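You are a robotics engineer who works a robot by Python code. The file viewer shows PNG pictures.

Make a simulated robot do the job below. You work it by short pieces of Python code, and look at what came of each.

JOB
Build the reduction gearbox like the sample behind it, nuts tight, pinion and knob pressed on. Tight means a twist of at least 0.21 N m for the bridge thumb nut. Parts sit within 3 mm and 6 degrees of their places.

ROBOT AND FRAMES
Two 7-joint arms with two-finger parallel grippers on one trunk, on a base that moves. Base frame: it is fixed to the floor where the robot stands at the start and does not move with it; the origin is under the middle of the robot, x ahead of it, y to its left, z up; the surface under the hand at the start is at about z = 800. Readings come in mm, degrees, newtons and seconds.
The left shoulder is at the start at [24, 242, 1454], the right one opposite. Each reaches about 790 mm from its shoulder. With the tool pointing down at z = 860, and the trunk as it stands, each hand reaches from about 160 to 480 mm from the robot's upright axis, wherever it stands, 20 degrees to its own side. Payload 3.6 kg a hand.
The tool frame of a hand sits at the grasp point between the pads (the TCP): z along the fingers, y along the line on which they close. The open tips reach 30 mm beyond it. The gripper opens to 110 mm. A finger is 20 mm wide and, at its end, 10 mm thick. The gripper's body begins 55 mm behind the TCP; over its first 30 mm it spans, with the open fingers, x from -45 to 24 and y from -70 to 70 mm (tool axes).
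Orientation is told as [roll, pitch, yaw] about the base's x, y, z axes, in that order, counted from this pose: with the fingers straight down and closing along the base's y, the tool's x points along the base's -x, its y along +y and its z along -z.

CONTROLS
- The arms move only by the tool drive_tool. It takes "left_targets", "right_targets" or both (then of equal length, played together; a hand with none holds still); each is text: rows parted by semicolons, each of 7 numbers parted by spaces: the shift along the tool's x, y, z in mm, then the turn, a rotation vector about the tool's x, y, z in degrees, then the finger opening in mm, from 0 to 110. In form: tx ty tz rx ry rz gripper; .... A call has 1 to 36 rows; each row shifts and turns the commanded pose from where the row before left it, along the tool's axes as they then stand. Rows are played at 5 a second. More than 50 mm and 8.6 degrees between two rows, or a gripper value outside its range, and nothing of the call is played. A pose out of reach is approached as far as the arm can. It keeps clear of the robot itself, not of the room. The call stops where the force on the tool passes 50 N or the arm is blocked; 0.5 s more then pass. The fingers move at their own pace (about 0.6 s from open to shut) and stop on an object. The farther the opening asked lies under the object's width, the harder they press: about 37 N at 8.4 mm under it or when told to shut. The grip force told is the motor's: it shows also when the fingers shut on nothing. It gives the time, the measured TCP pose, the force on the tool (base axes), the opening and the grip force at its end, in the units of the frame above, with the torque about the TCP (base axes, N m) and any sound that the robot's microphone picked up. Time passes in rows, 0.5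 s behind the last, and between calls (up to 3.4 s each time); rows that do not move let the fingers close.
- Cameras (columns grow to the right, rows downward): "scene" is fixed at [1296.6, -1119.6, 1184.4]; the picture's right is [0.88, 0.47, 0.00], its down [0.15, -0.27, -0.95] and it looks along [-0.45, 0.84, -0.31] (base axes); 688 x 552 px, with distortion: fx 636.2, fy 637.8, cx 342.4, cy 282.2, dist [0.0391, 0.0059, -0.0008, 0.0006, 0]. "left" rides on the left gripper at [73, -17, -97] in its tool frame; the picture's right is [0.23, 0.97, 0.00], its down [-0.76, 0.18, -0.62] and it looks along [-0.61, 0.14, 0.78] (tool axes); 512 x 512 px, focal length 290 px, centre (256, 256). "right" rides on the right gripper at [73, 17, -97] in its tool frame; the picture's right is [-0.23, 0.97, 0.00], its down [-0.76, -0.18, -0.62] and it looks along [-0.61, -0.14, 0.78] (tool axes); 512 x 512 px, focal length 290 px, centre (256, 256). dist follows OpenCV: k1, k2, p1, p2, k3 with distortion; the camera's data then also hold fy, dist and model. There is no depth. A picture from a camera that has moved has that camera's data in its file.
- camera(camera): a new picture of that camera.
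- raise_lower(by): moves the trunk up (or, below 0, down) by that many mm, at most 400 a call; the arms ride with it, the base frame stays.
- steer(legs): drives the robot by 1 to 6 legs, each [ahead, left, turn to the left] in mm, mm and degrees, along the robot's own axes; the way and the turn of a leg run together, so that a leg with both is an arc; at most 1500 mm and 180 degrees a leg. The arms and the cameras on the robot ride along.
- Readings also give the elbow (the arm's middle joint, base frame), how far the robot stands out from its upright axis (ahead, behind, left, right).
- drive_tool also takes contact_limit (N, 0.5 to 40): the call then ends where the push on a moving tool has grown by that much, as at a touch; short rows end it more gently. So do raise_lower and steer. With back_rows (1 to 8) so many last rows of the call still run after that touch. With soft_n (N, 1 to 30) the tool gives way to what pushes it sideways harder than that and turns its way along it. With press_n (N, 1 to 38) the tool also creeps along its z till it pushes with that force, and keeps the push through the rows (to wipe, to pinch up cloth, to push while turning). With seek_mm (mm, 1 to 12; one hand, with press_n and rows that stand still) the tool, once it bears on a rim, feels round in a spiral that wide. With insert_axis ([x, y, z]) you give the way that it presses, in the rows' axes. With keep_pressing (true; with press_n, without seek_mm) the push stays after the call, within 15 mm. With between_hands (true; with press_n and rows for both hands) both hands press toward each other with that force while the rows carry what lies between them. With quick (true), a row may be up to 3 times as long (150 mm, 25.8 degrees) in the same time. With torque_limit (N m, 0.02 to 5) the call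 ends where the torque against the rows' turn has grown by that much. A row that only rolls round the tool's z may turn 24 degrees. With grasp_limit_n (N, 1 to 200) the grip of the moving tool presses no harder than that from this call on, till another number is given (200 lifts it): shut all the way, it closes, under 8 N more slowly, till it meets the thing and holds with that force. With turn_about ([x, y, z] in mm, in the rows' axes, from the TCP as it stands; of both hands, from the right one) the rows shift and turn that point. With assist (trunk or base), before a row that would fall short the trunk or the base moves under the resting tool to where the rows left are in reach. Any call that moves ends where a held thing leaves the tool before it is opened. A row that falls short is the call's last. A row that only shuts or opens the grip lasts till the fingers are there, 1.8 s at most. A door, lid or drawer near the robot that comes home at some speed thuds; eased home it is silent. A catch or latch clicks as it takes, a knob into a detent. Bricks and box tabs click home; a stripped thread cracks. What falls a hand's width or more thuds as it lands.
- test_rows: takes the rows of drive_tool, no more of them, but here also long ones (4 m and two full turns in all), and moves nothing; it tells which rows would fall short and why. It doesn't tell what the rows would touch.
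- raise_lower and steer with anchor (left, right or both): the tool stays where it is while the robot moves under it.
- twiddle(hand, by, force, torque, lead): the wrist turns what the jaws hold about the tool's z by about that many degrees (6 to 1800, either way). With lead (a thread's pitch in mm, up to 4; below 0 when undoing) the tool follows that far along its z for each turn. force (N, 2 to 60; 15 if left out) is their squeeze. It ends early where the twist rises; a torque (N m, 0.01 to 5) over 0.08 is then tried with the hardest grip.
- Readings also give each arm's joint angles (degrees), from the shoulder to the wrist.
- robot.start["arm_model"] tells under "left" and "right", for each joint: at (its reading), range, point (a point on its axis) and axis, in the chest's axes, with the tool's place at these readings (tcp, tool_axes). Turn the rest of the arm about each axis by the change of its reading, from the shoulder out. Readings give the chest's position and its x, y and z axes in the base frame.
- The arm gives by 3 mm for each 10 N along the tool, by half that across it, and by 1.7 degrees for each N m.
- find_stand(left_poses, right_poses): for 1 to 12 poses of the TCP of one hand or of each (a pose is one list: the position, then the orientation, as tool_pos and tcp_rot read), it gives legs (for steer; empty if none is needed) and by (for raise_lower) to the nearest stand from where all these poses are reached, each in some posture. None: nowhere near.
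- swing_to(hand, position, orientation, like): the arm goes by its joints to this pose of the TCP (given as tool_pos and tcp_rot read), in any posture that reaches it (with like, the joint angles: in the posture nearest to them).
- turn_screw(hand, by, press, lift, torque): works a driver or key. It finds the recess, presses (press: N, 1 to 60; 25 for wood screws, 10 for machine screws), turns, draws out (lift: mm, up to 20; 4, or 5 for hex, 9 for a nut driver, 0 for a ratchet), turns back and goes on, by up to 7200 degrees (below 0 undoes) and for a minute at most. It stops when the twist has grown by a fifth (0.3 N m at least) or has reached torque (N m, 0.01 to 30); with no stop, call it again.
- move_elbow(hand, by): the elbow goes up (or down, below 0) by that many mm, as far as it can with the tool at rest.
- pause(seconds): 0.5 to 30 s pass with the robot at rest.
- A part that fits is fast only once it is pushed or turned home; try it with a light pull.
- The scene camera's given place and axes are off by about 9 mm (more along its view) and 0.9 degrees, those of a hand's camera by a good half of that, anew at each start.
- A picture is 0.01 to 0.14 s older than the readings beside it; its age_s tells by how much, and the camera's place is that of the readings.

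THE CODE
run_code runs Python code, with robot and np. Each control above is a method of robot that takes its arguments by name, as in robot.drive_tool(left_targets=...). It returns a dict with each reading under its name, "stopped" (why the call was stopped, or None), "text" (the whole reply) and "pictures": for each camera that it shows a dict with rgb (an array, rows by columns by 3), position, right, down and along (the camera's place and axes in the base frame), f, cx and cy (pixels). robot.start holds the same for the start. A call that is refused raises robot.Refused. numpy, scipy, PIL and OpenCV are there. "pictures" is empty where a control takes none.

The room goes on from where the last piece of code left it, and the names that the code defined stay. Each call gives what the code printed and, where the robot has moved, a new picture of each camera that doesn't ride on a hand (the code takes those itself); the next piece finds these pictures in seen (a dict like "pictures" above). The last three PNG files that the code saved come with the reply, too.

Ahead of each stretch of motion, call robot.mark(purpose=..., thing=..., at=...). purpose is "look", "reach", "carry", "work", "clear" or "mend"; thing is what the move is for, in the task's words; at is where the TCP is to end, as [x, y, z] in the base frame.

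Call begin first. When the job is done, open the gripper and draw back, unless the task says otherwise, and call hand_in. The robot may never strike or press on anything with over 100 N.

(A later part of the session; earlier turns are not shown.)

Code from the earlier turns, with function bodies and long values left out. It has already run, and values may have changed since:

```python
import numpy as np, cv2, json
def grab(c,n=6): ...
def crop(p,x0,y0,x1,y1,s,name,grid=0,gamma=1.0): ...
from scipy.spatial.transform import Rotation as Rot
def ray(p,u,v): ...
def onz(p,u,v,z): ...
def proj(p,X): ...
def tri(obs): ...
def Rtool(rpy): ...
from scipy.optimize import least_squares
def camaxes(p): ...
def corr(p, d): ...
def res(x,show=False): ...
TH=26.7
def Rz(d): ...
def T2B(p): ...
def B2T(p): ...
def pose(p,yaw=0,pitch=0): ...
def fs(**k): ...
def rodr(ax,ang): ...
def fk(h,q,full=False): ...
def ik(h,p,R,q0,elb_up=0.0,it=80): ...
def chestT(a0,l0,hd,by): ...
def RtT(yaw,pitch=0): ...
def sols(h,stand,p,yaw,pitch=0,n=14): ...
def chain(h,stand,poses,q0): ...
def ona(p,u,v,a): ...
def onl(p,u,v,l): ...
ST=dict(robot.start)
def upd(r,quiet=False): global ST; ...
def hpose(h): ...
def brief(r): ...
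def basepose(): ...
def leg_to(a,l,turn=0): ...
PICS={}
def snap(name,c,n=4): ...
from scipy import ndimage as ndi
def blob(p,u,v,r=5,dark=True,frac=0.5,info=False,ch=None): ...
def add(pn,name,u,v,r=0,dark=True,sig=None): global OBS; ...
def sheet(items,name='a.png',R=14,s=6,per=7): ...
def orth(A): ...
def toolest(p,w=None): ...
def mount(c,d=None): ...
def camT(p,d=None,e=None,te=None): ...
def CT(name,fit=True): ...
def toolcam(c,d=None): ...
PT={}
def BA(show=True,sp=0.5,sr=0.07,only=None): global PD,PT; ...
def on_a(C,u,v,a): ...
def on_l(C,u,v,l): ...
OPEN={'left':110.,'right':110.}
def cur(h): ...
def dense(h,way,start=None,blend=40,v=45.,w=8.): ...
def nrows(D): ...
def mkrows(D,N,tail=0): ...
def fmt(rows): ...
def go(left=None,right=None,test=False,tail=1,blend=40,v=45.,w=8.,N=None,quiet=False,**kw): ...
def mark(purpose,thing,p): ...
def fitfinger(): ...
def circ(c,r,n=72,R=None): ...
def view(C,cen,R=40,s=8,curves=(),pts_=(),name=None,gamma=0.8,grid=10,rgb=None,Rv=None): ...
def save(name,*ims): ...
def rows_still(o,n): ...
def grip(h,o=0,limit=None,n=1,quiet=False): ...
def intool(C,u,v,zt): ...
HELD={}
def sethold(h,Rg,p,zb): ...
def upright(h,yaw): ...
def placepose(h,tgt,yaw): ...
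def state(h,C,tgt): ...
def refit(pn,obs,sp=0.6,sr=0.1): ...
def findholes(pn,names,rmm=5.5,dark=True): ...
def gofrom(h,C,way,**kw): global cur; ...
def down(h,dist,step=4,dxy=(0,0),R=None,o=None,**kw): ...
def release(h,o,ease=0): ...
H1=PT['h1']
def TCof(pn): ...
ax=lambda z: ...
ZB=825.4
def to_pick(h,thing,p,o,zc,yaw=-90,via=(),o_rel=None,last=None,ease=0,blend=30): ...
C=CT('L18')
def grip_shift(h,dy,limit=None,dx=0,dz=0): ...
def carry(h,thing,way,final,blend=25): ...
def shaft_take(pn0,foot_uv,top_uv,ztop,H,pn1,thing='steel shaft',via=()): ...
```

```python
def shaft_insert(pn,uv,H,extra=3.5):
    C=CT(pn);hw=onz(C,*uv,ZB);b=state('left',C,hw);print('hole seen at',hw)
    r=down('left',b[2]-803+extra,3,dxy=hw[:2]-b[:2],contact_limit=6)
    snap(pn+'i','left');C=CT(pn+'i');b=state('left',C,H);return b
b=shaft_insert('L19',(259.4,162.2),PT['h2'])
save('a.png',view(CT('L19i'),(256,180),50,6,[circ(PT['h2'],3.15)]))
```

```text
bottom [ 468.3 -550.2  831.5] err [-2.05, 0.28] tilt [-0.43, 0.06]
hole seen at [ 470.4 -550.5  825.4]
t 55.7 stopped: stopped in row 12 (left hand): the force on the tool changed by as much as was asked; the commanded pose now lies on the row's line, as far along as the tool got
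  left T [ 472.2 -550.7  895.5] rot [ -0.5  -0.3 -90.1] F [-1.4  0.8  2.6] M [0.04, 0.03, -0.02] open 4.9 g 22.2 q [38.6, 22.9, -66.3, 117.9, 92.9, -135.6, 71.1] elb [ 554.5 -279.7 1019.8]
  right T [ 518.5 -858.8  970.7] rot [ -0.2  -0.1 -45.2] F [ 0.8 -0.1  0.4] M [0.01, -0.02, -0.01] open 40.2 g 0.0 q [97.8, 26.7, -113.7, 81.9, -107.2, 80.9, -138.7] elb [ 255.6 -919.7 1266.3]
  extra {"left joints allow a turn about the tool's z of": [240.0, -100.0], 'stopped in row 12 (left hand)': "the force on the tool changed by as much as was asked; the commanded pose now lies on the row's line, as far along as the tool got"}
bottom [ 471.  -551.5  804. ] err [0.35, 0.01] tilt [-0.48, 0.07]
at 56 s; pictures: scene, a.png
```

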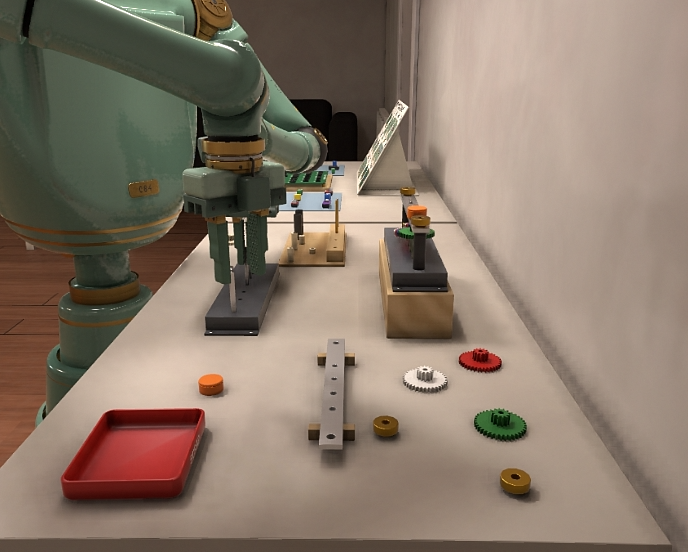

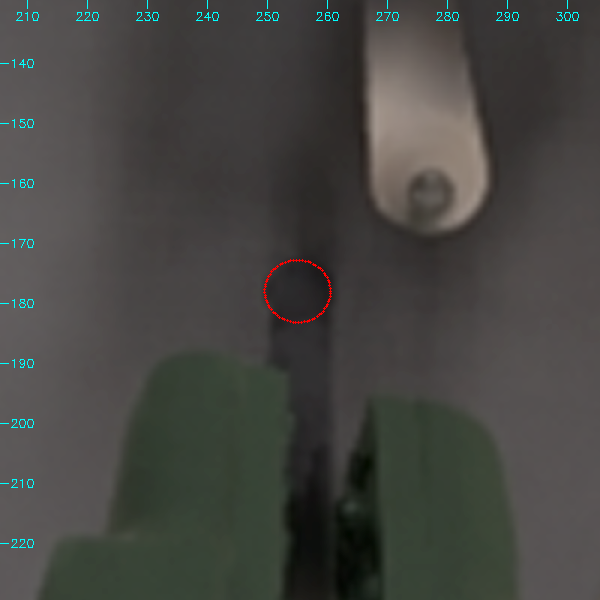

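```python
to_pick('left','brass shaft',(615,-204,908),18,962,o_rel=16,last='steel shaft',blend=22)
snap('L20','left');C=CT('L20');print(C['t'])
save('a.png',view(C,(256,208),50,9,[circ((615.1,-204,830.5),3),circ((615.1,-204,903),3)]))
```

```text
13 every row is in reach
rows 13 t 60.2 stopped: None
  left T [ 614.6 -203.9  908.6] rot [  0.   -0.3 -90.1] F [0.1 0.7 0.5] M [-0.04, -0.02, -0.02] open 17.2 g 0.1 q [4.7, 102.7, -47.8, 128.8, 80.3, -52.5, 1.1] elb [ 544.7  -15.5 1309.8]
  right T [ 518.8 -859.   970.6] rot [ -0.3  -0.1 -45.2] F [ 0.5  0.8 -0.3] M [0.0, -0.01, 0.04] open 40.2 g 0.1 q [97.8, 26.7, -113.7, 81.9, -107.2, 80.8, -138.7] elb [ 255.6 -919.7 1266.3]
  extra {"left joints allow a turn about the tool's z of": [290.0, -170.0]}
[ 614.9 -203.8  908.1]
at 60 s; pictures: scene, a.png
```

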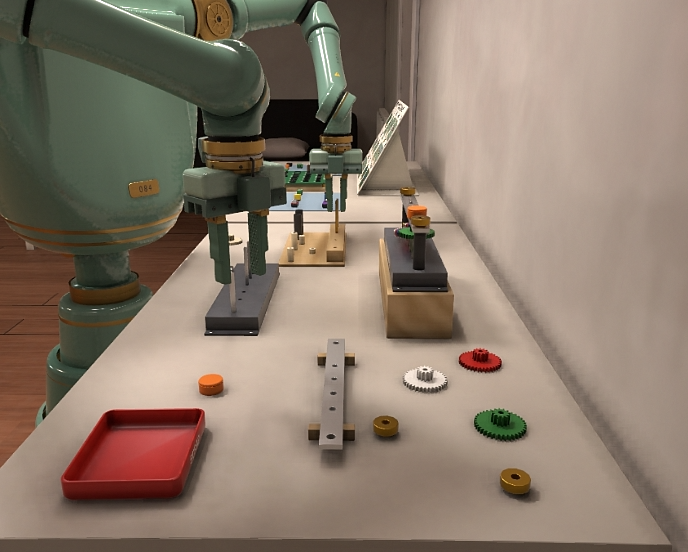

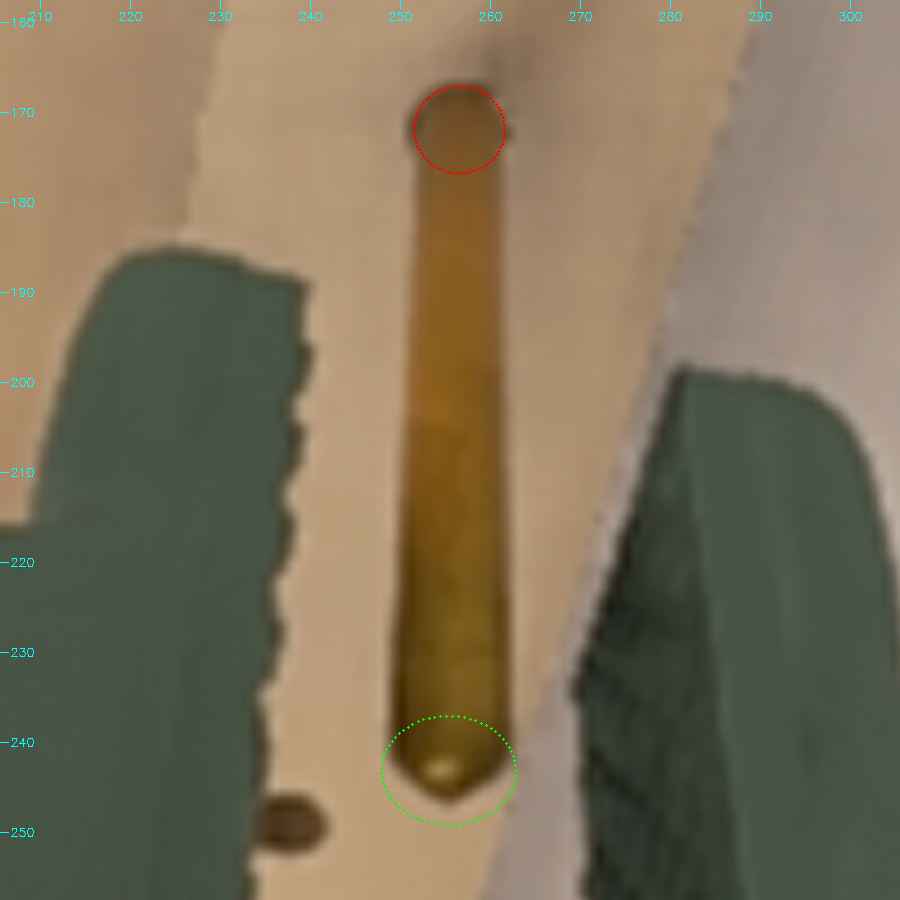

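```python
shaft_take('L20',(256.4,171.8),(255.7,240.5),902,PT['h4'],'L21','brass shaft')
```

```text
foot [ 0.3  0.1 77.6] top [-0.2  0.4  7.1] vertical [ 0.3  0.  65. ]
t 61.7 stopped: None
  left T [ 615.4 -202.7  908.1] rot [ -0.1  -0.3 -90.1] F [-0.4 -0.6  0.4] M [-0.0, -0.05, -0.04] open 4.6 g 22.5 q [4.6, 102.6, -47.5, 128.7, 80.7, -52.8, 0.9] elb [ 548.2  -13.1 1306.7]
  right T [ 518.8 -859.   970.6] rot [ -0.3  -0.1 -45.2] F [-0.2  0.1  0.3] M [0.02, -0.0, 0.01] open 40.2 g 0.1 q [97.8, 26.7, -113.7, 81.9, -107.2, 80.8, -138.7] elb [ 255.6 -919.7 1266.3]
  extra {"left joints allow a turn about the tool's z of": [290.0, -170.0]}
15 every row is in reach
rows 15 t 65.1 stopped: None
  left T [ 470.2 -625.4  930.7] rot [  0.2   0.  -90. ] F [0.1 0.3 0.3] M [-0.0, -0.01, 0.01] open 4.6 g 21.9 q [50.4, 11.3, -69.2, 106.0, 101.3, -138.5, 76.8] elb [ 562.6 -359.1 1052.1]
  right T [ 518.8 -859.   970.7] rot [ -0.3  -0.1 -45.2] F [ 0.3  0.1 -0.1] M [0.02, 0.02, -0.01] open 40.2 g 0.0 q [97.8, 26.7, -113.7, 81.9, -107.2, 80.9, -138.7] elb [ 255.6 -919.7 1266.3]
  extra {"left joints allow a turn about the tool's z of": [250.0, -100.0]}
bottom [ 470.5 -625.3  828.3] err [-0.17, -2.19] tilt [0.24, 0.25]
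at 65 s; pictures: scene, a.png, b.png
```

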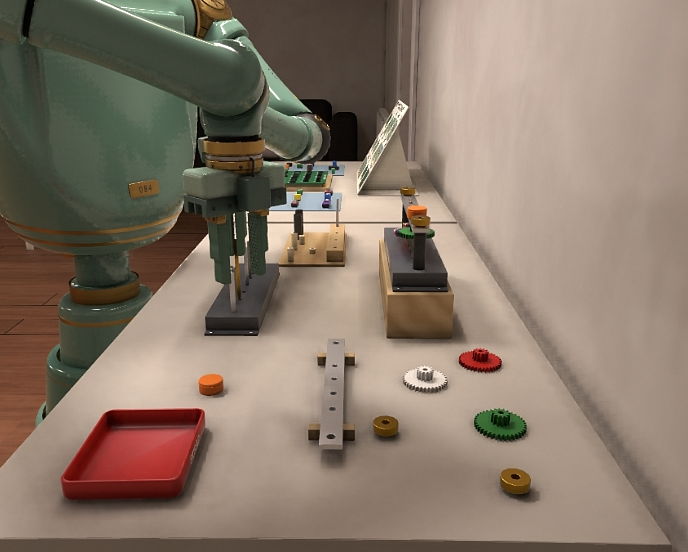

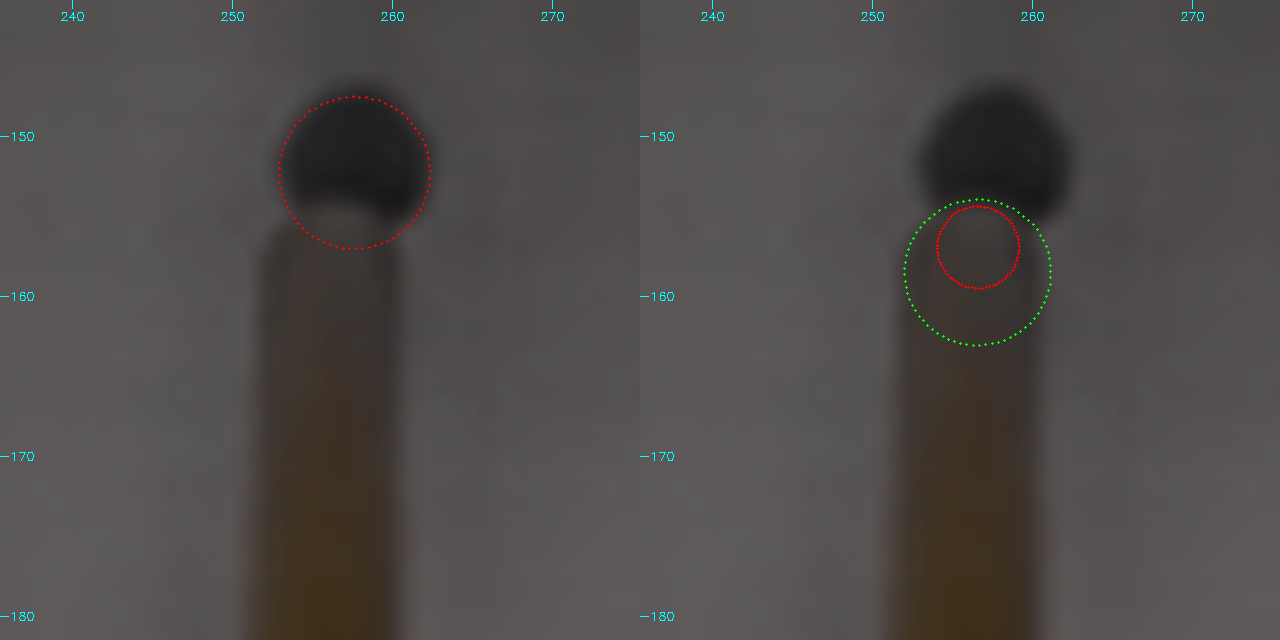

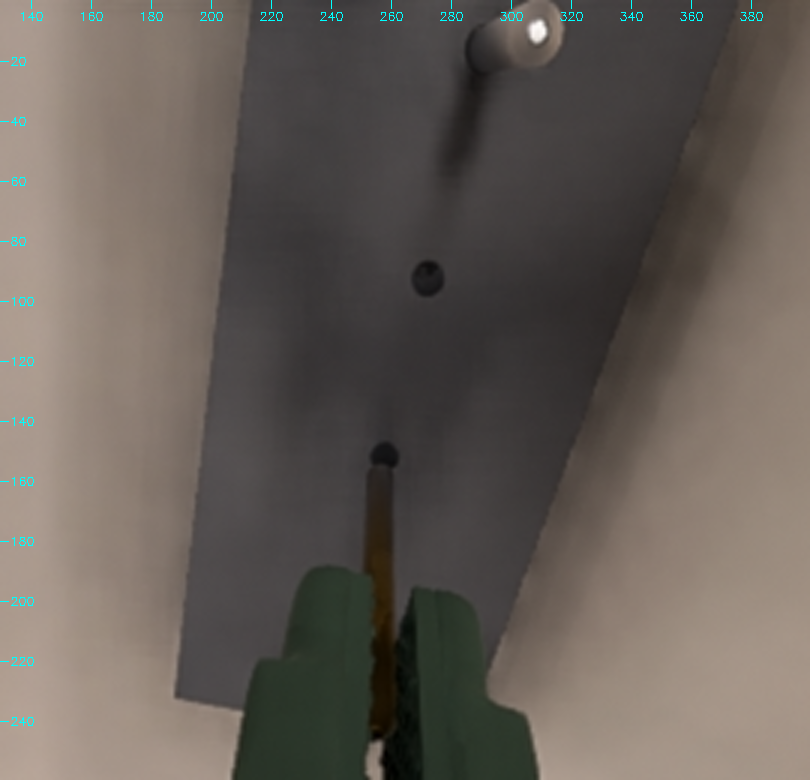

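```python
HELD['left']['b'][1]=-0.2
b=shaft_insert('L21',(257.7,151.6),PT['h4'])
save('a.png',view(CT('L21i'),(256,180),50,6,[circ(PT['h4'],3.15)]))
```

```text
bottom [ 470.2 -625.3  828.3] err [-0.37, -2.67] tilt [0.24, 0.25]
hole seen at [ 470.5 -622.6  825.4]
t 68.1 stopped: stopped in row 11 (left hand): the force on the tool changed by as much as was asked; the commanded pose now lies on the row's line, as far along as the tool got
  left T [ 470.3 -621.3  906.1] rot [  0.3  -0.4 -89.9] F [ 1.  -1.6 -0.6] M [-0.08, -0.04, -0.01] open 4.6 g 23.3 q [45.2, 11.5, -67.4, 104.9, 94.0, -136.2, 71.2] elb [ 548.6 -351.2 1033.3]
  right T [ 518.6 -859.2  970.5] rot [ -0.2  -0.1 -45.2] F [ 0.4 -0.2  0.2] M [-0.0, -0.03, 0.03] open 40.2 g 0.0 q [97.9, 26.7, -113.7, 81.9, -107.2, 80.9, -138.7] elb [ 255.6 -919.7 1266.3]
  extra {"left joints allow a turn about the tool's z of": [250.0, -100.0], 'stopped in row 11 (left hand)': "the force on the tool changed by as much as was asked; the commanded pose now lies on the row's line, as far along as the tool got"}
bottom [ 470.7 -622.1  803.2] err [0.06, 1.03] tilt [0.28, -0.2]
at 68 s; pictures: scene, a.png
```

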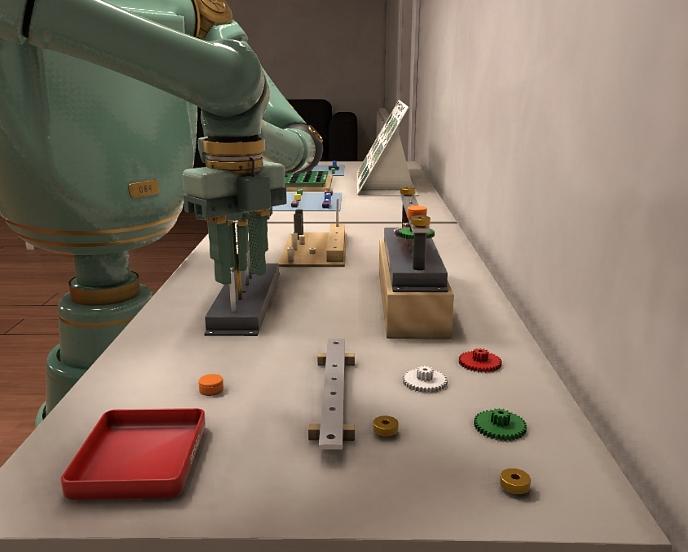

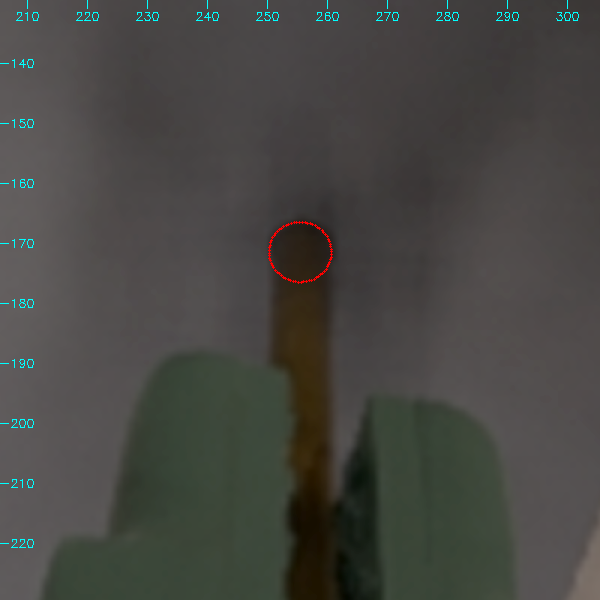

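```python
import re
CMD={h:list(cur(h))+[1] for h in('left','right')}
def rebase(h): CMD[h]=list(cur(h))+[1]
def drive(quiet=False,**kw):
    r=robot.drive_tool(**kw);upd(r,quiet)
    for h in('left','right'):
        if h+'_targets' not in kw: continue
        rows=[[float(x) for x in s_.split()] for s_ in kw[h+'_targets'].split(';')]
        k=len(rows);m=re.search(r'row (\d+)',r['stopped'] or '')
        if m: k=int(m.group(1))
        t,R,n=CMD[h];t=t.copy()
        for row in rows[:k]:
            t=t+R@np.array(row[:3]);R=R@Rot.from_rotvec(np.radians(row[3:6])).as_matrix()
        OPEN[h]=rows[k-1][6]
        tm,Rm=cur(h);F=B2T(ST[h+'_wrist_force'])
        if np.linalg.norm(F)>4: tm=tm-F*np.array([0.2,0.2,0.38])
        odd=r['stopped'] or any(a in kw for a in('press_n','soft_n','turn_about'))
        g=max(0.22,1/(n+1));dR=Rot.from_matrix(R.T@Rm)
        if np.degrees(dR.magnitude())>1.5: g=1;n=0
        R=R@Rot.from_rotvec(g*dR.as_rotvec()).as_matrix()
        t=tm if odd else t+0.6*(tm-t)
        CMD[h]=[t,R,n+1]
    return r
def go(left=None,right=None,test=False,tail=1,blend=40,v=45.,w=8.,N=None,quiet=False,start=None,**kw):
    W={h:x for h,x in(('left',left),('right',right)) if x}
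    D={h:dense(h,x,start=(start or {}).get(h,CMD[h][:2]),blend=blend,v=v,w=w) for h,x in W.items()}
    N=N or max(nrows(d) for d in D.values())
    rows={h+'_targets':fmt(mkrows(d,N,tail)) for h,d in D.items()}
    if test:
        r=robot.test_rows(**rows);print(N,r['text']);return r
    print('rows',N,end=' ');return drive(quiet,**rows,**kw)
def gofrom(h,C,way,**kw): return go(**{h:way},start={h:(C['t'],C['R'])},**kw)
def down(h,dist,step=4,dxy=(0,0),R=None,o=None,**kw):
    R=CMD[h][1] if R is None else R;n=int(np.ceil(abs(dist)/step));o=OPEN[h] if o is None else o
    rows=[]
    if np.hypot(*dxy)>1e-6: rows.append(list(R.T@np.array([dxy[0],dxy[1],0]))+[0,0,0,o])
    rows+=[list(R.T@np.array([0,0,-dist/n]))+[0,0,0,o]]*n
    return drive(**{h+'_targets':fmt(rows)},**kw)
def release(h,o,ease=0):
    rows=([[0,0,-ease,0,0,0,OPEN[h]]] if ease else [])+[[0]*6+[o]]
    return drive(True,**{h+'_targets':fmt(rows)})
def grip_shift(h,dy,limit=None,dx=0,dz=0):
    rows=[[dx,dy,dz,0,0,0,OPEN[h]]] if max(abs(dx),abs(dy),abs(dz))>1e-6 else []
    rows+=[[0]*6+[0]]
    return drive(**{h+'_targets':fmt(rows)},**({'grasp_limit_n':limit} if limit else {}))
_brief=brief
ACTIVE=['left']
def brief(r):
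    print('t',r.get('t'),'stopped:',(r.get('stopped') or '')[:90])
    for h in ACTIVE:
        if h+'_tool_pos' in r:
            e=np.array(r[h+'_tcp_rot'])-[0,0,TH]
            print(' ',h,'T',B2T(r[h+'_tool_pos']),'rot',e,'F',B2T(r[h+'_wrist_force']),'M',np.round(B2T(r[h+'_torque']),2).tolist(),'open',r[h+'_opening'],'g',r[h+'_grasp_force'],'q',r[h+'_joint angles'],'elb',B2T(r[h+'_elbow']))
    known={'stopped','text','t','pictures','robot x, y, heading','stands out','chest position','chest axes','trunk travel left (down, up)'}
    ex={k:v for k,v in r.items() if k not in known and not k.startswith(('left_','right_','stopped in')) and 'joints allow' not in k}
    if ex: print('  extra',ex)
to_pick('left','steel shaft',(615,-144,898),18,962,o_rel=16,last='brass shaft',blend=22,via=[(540,-560,962)])
snap('L22','left');C=CT('L22');print(C['t'])
save('a.png',view(C,(256,212),48,9,[circ((615.1,-144,830.5),3),circ((615.1,-144,893),3)]))
```

```text
16 every row is in reach
rows 16 t 72.2 stopped: 
  left T [ 615.2 -145.   898.1] rot [ -0.3   0.1 -89.8] F [0. 0. 0.] M [-0.03, -0.03, 0.02] open 18.0 g 0.0 q [5.5, 108.7, -58.4, 124.3, 79.7, -37.8, -11.2] elb [ 542.   -22.4 1339.1]
[ 615.  -145.1  898.5]
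at 72 s; pictures: scene, a.png
```

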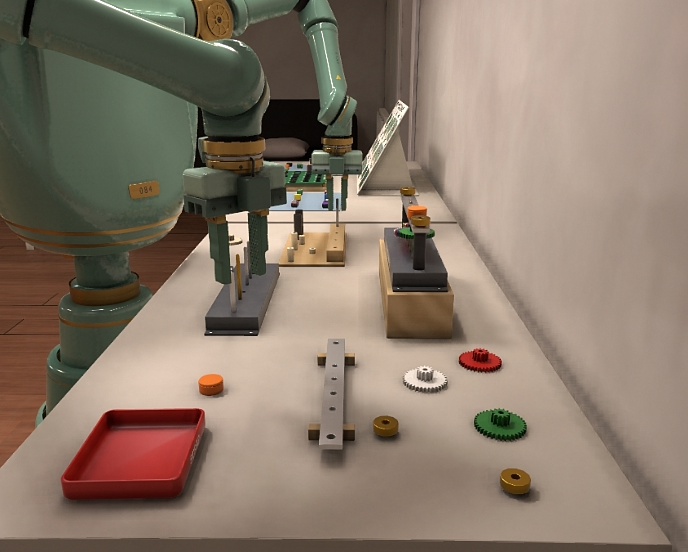

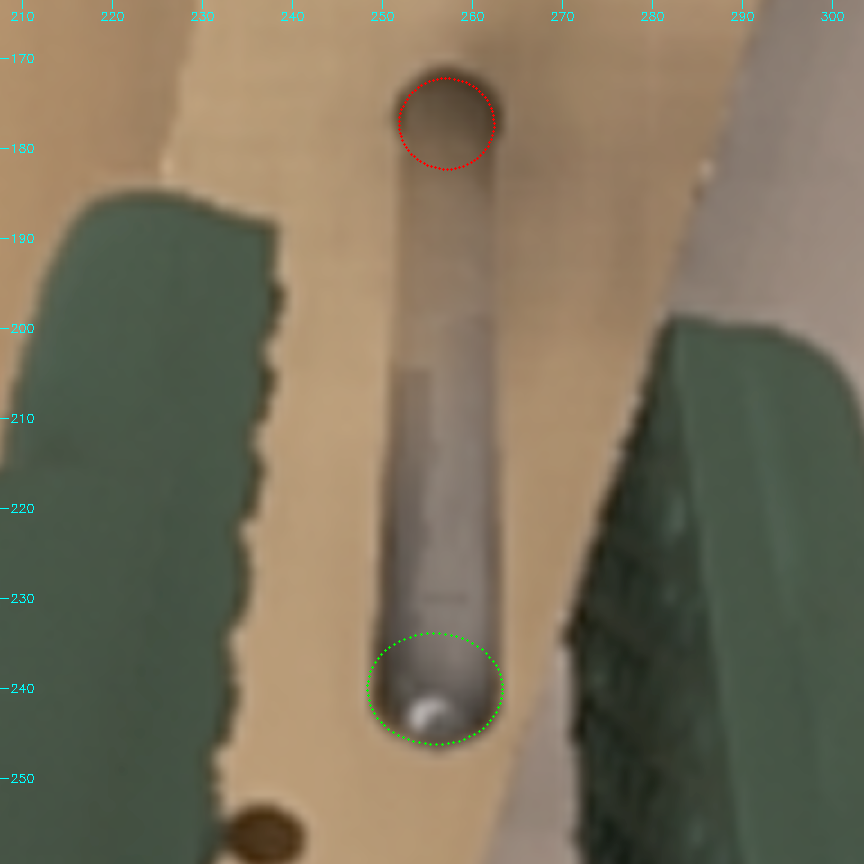

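```python
shaft_take('L22',(257.3,176.5),(256.3,240.5),894.3,PT['h3'],'L23','steel shaft')
```

```text
foot [ 1.5  0.4 68. ] top [1.2 0.3 5.2] vertical [-0.1  0.3 65. ]
t 73.3 stopped: 
  left T [ 615.4 -145.2  898.3] rot [ -0.3   0.2 -89.8] F [-0.5  0.   1.9] M [0.04, -0.02, 0.0] open 4.6 g 29.1 q [5.5, 108.7, -58.3, 124.3, 79.8, -38.0, -11.2] elb [ 542.   -22.4 1339.1]
15 every row is in reach
rows 15 t 76.9 stopped: 
  left T [ 468.8 -587.9  925.8] rot [  0.1   0.3 -89.8] F [-0.2  0.8 -0.4] M [0.01, 0.03, 0.0] open 4.7 g 22.3 q [49.5, 17.8, -71.5, 113.8, 101.4, -136.4, 78.4] elb [ 574.9 -326.9 1052.3]
bottom [ 468.9 -586.3  832.9] err [-1.76, 0.9] tilt [0.12, 0.06]
at 77 s; pictures: scene, a.png, b.png
```

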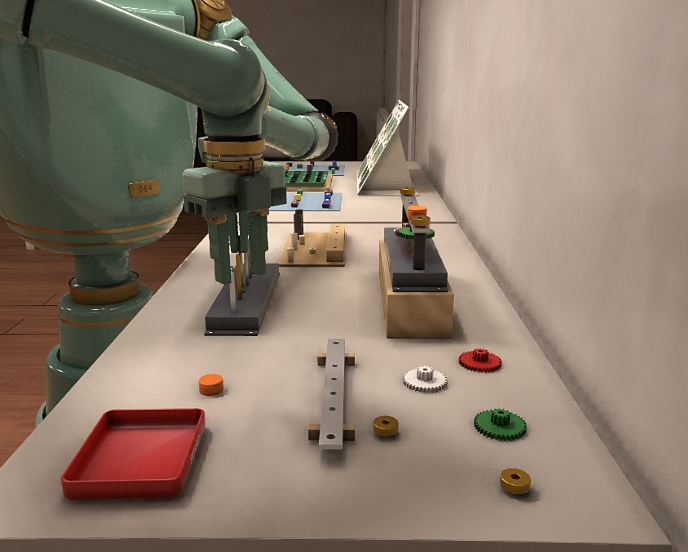

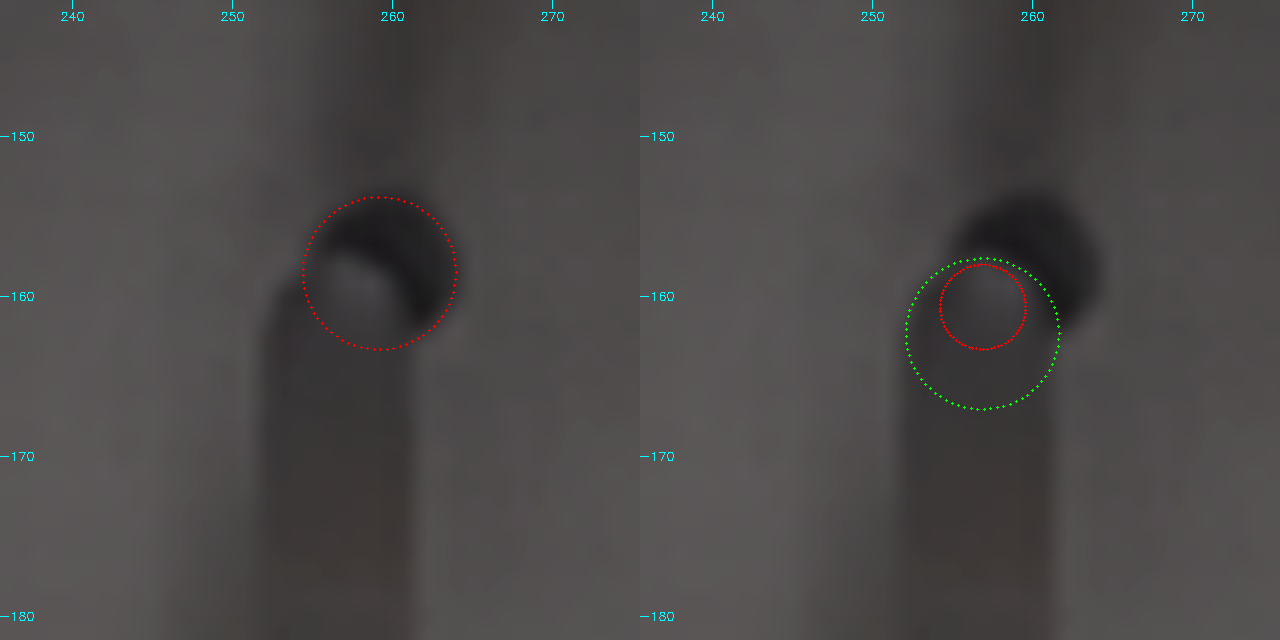

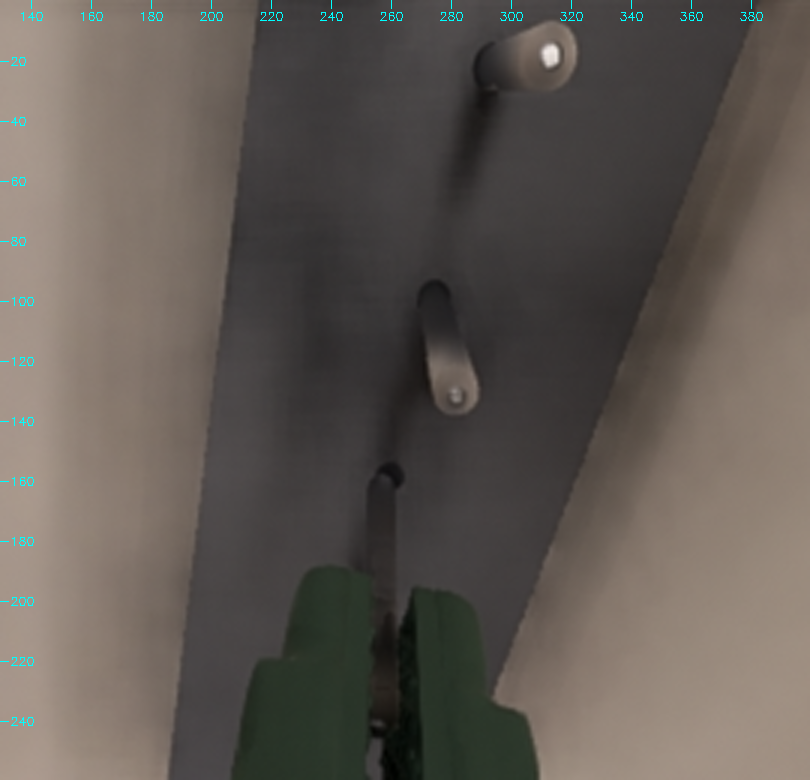

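```python
HELD['left']['b'][1]=-0.1
b=shaft_insert('L23',(259.5,158.0),PT['h3'])
crop(PICS['L23i'],130,0,400,300,3,'a.png',20);
for n in('sp1','sp2','sp3','sp4','blackA','blue'): print(n,PT[n])
```

```text
bottom [ 468.7 -586.3  832.9] err [-2.04, 0.45] tilt [0.12, 0.06]
hole seen at [ 470.7 -586.8  825.4]
t 80.0 stopped: stopped in row 13 (left hand): the force on the tool changed by as much as was asked; the 
  left T [ 470.8 -588.3  896.8] rot [  0.    0.3 -89.8] F [-1.   0.2  2.3] M [0.01, -0.0, -0.01] open 4.7 g 22.2 q [44.1, 17.2, -69.4, 110.5, 93.9, -134.1, 71.7] elb [ 556.5 -319.5 1031.3]
bottom [ 471.1 -586.8  803.8] err [0.44, 0.4] tilt [0.02, 0.13]
sp1 [ 525.4 -344.1  833.3]
sp2 [ 525.3 -256.   842.3]
sp3 [ 565.8 -284.1  815.3]
sp4 [ 537.6 -209.9  824.3]
blackA [ 524.7 -167.8  864. ]
blue [ 739.  -305.8  818.3]
at 80 s; pictures: scene, a.png
```

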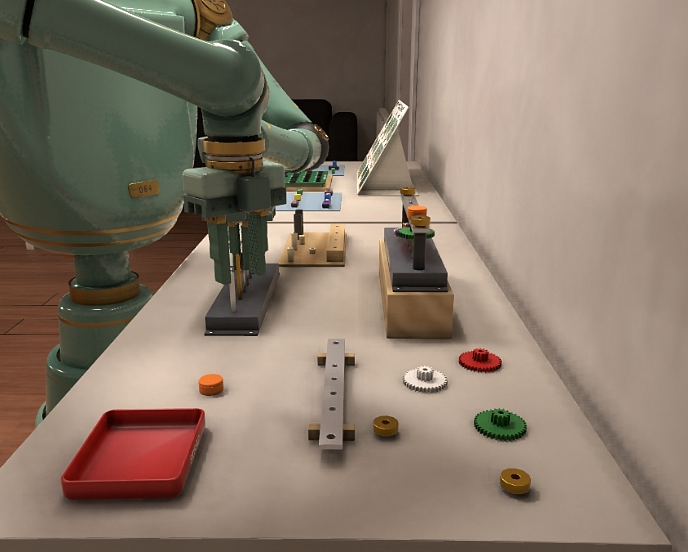

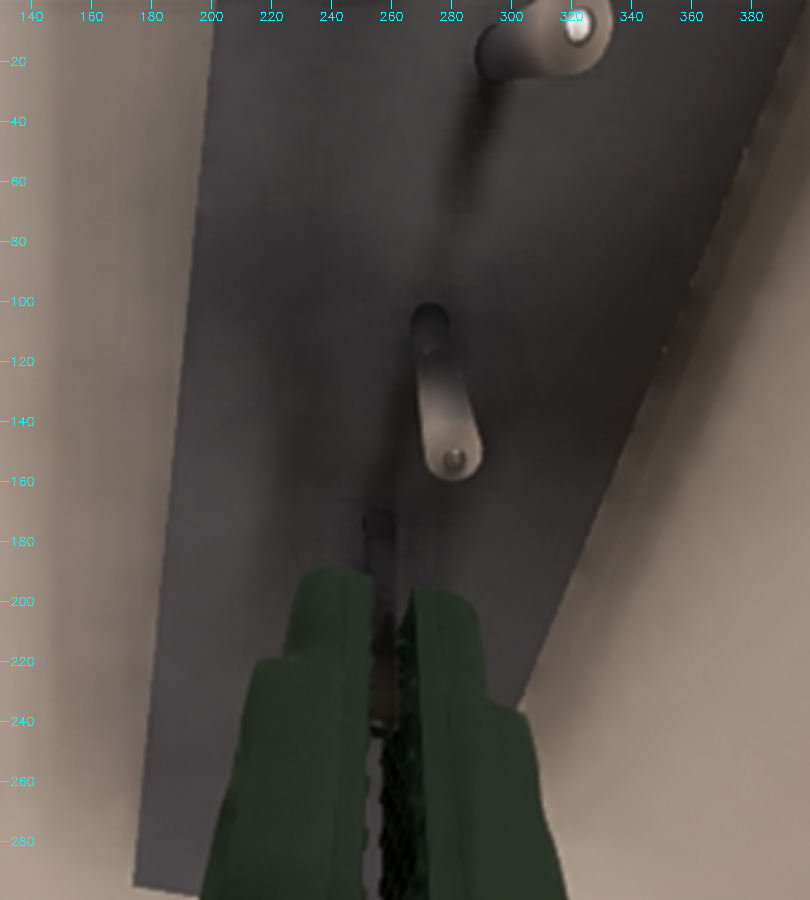

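```python
ZS=895.4;AS=751.0
cs=[]
for l_,h_ in((-515.4,11),(-551.4,20),(-587.4,29),(-623.4,38)):
    cs.append(np.vstack([circ((AS,l_,ZS+h_+6),28,144),circ((AS,l_,ZS+h_+17.5),10,40)]))
save('a.png',view(CT('L2'),(285,300),85,7,cs,Rv=40))
save('b.png',view(CT('R3'),(470,160),45,9,cs+[circ((AS,-623.4,ZS),7),circ((AS,-679.4,ZS),8)],Rv=65,gamma=0.6))
C=CT('L10');print('bar edge',onz(C,229,177,830.5),'plate corner',onz(C,106,154,804.3),onz(C,106,154,806),tri([(C,106,154),(CT('L1'),300.3,178.3)]))
print('sp dia',blob(PICS['L10'],197.3,62,16,False,info=True),blob(PICS['L10'],197.3,62,8,info=True),(PT['sp3']-C['position'])@C['along']/290)
```

```text
bar edge [ 599.6 -347.7  830.5] plate corner [ 500.7 -363.9  804.3] [ 501.4 -363.1  806. ] (array([ 500.3, -363.7,  803.8]), [0.48, 0.48])
sp dia (np.float64(196.32821116128613), np.float64(61.84686293229293), array([19.6, 24.5])) (np.float64(196.61411156617768), np.float64(62.0496999874803), array([ 9.8, 12.3])) 0.6329422214570937
at 80 s; pictures: a.png, b.png
```

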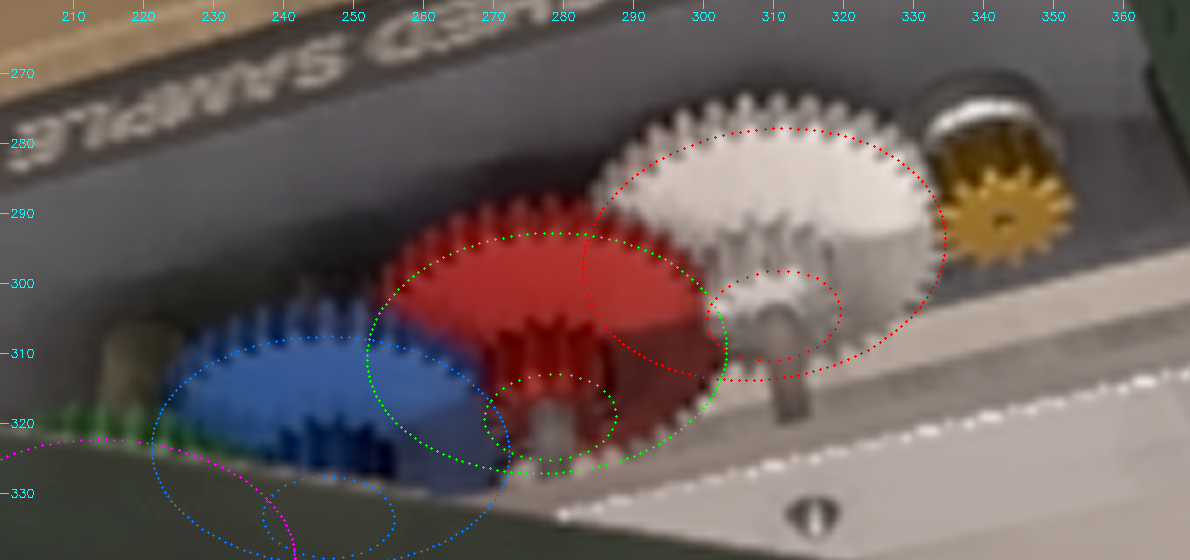

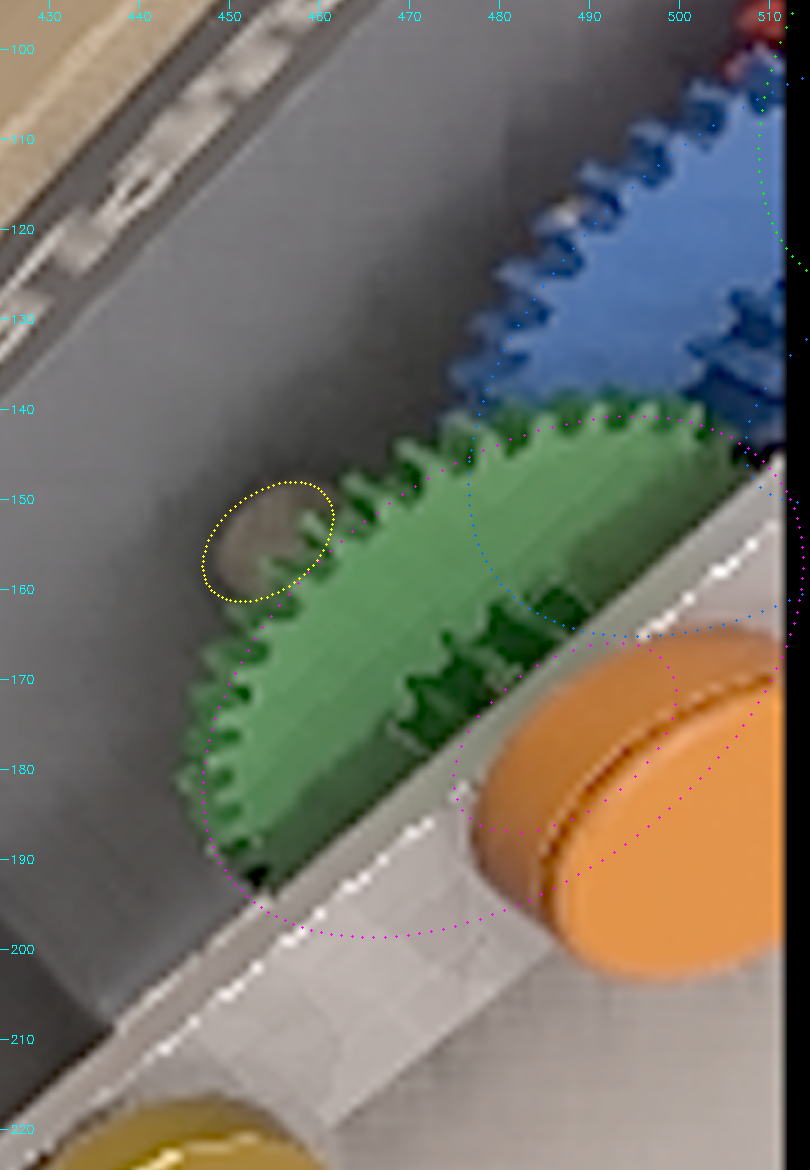

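```python
ZP=804.2
p=PT['sp3']
to_pick('left','spacer',(p[0],p[1],838),24,950,o_rel=16,last='steel shaft',blend=25,via=[(540,-540,950)])
snap('L24','left');C=CT('L24');print(C['t'])
u,v=proj(C,p);u,v=blob(PICS['L24'],u,v,10);T=TCof('L24');q=onz(T,u,v,C['t'][2]-p[2]);print(u,v,'in tool',q)
save('a.png',view(C,(256,215),50,8,[circ(p,6.2),circ((p[0],p[1],ZP),6.2)],[(u,v)]))
```

```text
13 every row is in reach
rows 13 t 83.5 stopped: 
  left T [ 567.2 -283.1  838. ] rot [  0.    0.2 -90. ] F [-0.9 -0.1  0.4] M [-0.02, 0.03, -0.01] open 23.8 g 0.1 q [2.1, 74.1, -43.2, 128.0, 68.6, -80.2, 20.5] elb [ 534.3  -27.4 1152.5]
[ 567.2 -283.4  837.8]
250.5265806998444 220.9173497707031 in tool [-0.8 -2.  22.5]
at 84 s; pictures: scene, a.png
```

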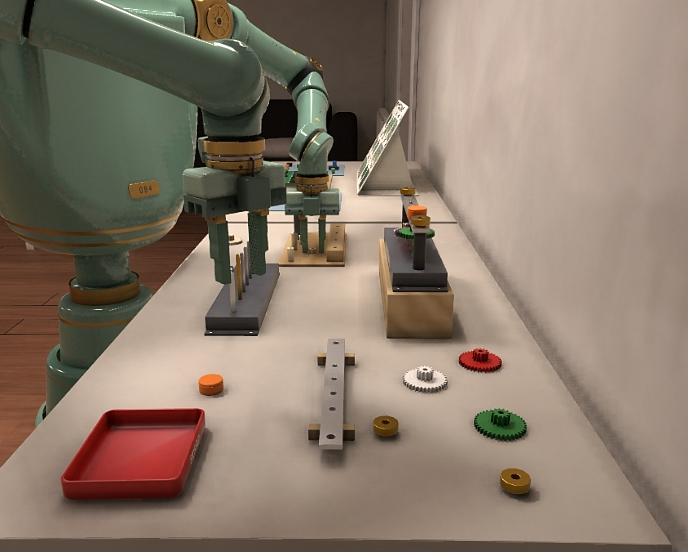

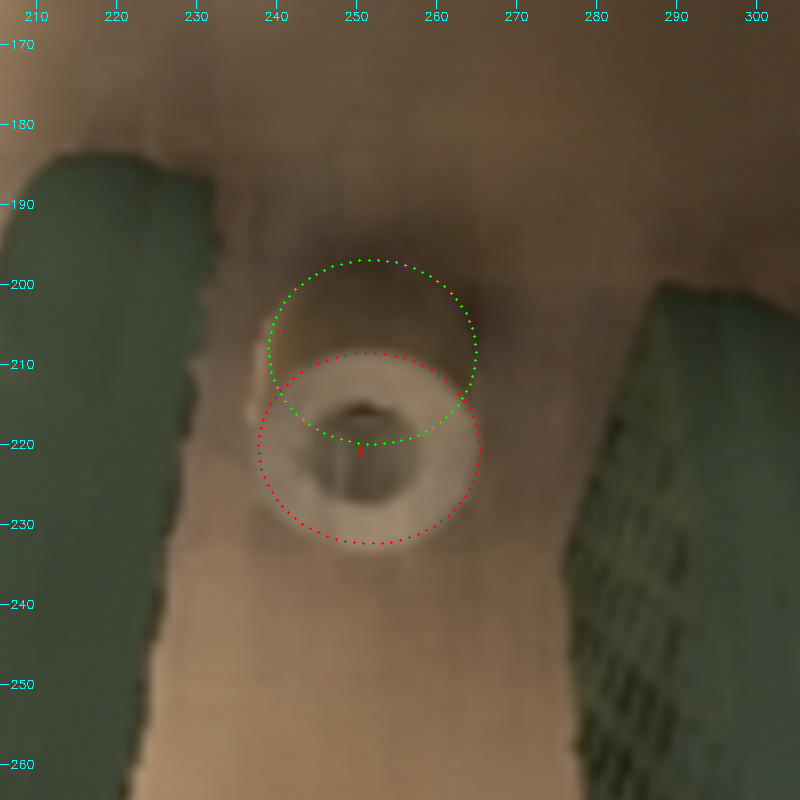

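```python
def ringfit(C,c0,r,sign=1,w=1.2,ang=(0,360),ch=None,fixr=False):
    """centre of a level circle (frame of C); sign>0: brighter outside"""
    im=C['rgb'].astype(np.float32);g=im.mean(2) if ch is None else im@np.array(ch,np.float32)
    c=np.array(c0,float)
    for it in range(3):
        th=np.radians(np.linspace(*ang,48,endpoint=False));rs=np.linspace(r-w,r+w,41);P=[];W=[]
        for t in th:
            d=np.array([np.cos(t),np.sin(t),0]);uv=proj(C,c+rs[:,None]*d).astype(np.float32)
            s_=cv2.remap(g,uv[None,:,0],uv[None,:,1],cv2.INTER_CUBIC)[0];gr=np.gradient(ndi.gaussian_filter1d(s_,2.5,mode='nearest'));gr=gr*sign if sign else np.abs(gr)
            i=gr.argmax()
            if 1<i<39:
                ww=np.clip(gr-0.6*gr[i],0,None);ww[np.abs(np.arange(41)-i)>8]=0
                if ww.sum()>0: P.append((c+(rs@ww/ww.sum())*d)[:2]);W.append(gr[i])
        P=np.array(P);W=np.clip(np.array(W)/np.median(W),0,1)
        s=least_squares(lambda x:W*(np.linalg.norm(P-x[:2],axis=1)-(r if fixr else x[2])),[c[0],c[1],r],loss='soft_l1',f_scale=0.1)
        c[:2]=s.x[:2];r=r if fixr else s.x[2]
    return c,round(float(r),2),round(float(np.sqrt(np.mean(s.fun**2))),2),len(P)
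def tube_take(pn,thing,ztop,length,dy,tip,rb=3.2,dz=0,zc=None,gap=14,limit=20,via=(),zlift=None):
    grip_shift('left',dy if abs(dy)>0.7 else 0,limit,dz=dz)
    snap(pn+'g','left');C=CT(pn+'g');T=TCof(pn+'g');zt=C['t'][2]-ztop
    u,v=blob(PICS[pn+'g'],*proj(T,(0,0,zt)),rb*3.2);q=onz(T,u,v,zt);q2=ringfit(T,q,rb);print('bore',q,q2)
    sethold('left',C['R'],q2[0],zt+length)
    save('c.png',view(T,q2[0],30,10,[circ(q2[0],q2[1])]))
    t,R=CMD['left'][:2];tp,Rp=placepose('left',(tip[0],tip[1],tip[2]+gap),-90);zc=zc or tp[2]+14
    way=[((t[0],t[1],zlift or zc-25),R)]+[(v_,Rp) for v_ in via]+[((535,tip[1]+15,zc),Rp),((tp[0],tp[1],zc),Rp),(tp,Rp)]
    carry('left',thing,way,(tip[0],tip[1],ZB+HELD['left']['b'][2]),blend=25)
    snap(pn,'left');C=CT(pn);state('left',C,tip);T=TCof(pn)
    q3=ringfit(T,q2[0],rb);print('bore now',q3)
    save('a.png',view(C,tip,22,14,[circ(np.array(tip)-[0,0,2],3)],[tip]),view(T,q3[0],22,14,[circ(q3[0],q3[1])]))
    crop(PICS[pn],130,0,400,260,3,'b.png',20)
TIP={1:np.array([*PT['h1'][:2],892.]),2:np.array([*PT['h2'][:2],892.]),3:np.array([*PT['h3'][:2],892.]),4:np.array([*PT['h4'][:2],901.5])}
tube_take('L25','spacer',815.3,11,-2.0,TIP[1],dz=1.0)
```

```text
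t 85.1 stopped: 
  left T [ 565.2 -283.7  836.5] rot [  0.    0.3 -90. ] F [ 0.8 -0.1 -0.6] M [0.02, -0.03, -0.02] open 11.6 g 16.2 q [2.1, 73.9, -43.3, 128.1, 68.5, -80.5, 20.7] elb [ 536.1  -27.1 1154.9]
bore [ 2.5 -1.  21. ] (array([ 2.9, -0.7, 21. ]), 2.7, 0.54, 48)
11 every row is in reach
rows 11 t 87.7 stopped: 
  left T [ 467.  -518.8  941.4] rot [  0.    0.3 -90. ] F [ 0.5 -0.3 -0.5] M [0.01, -0.03, 0.01] open 11.5 g 17.5 q [47.5, 29.0, -71.1, 129.4, 106.2, -139.4, 84.9] elb [ 591.8 -266.8 1060.1]
bottom [ 466.2 -515.5  908.9] err [-4.42, -0.11] tilt [0.0, -0.02]
bore now (array([ 3.1, -0.2, 21. ]), 2.8, 0.38, 44)
at 88 s; pictures: scene, c.png, a.png, b.png
```

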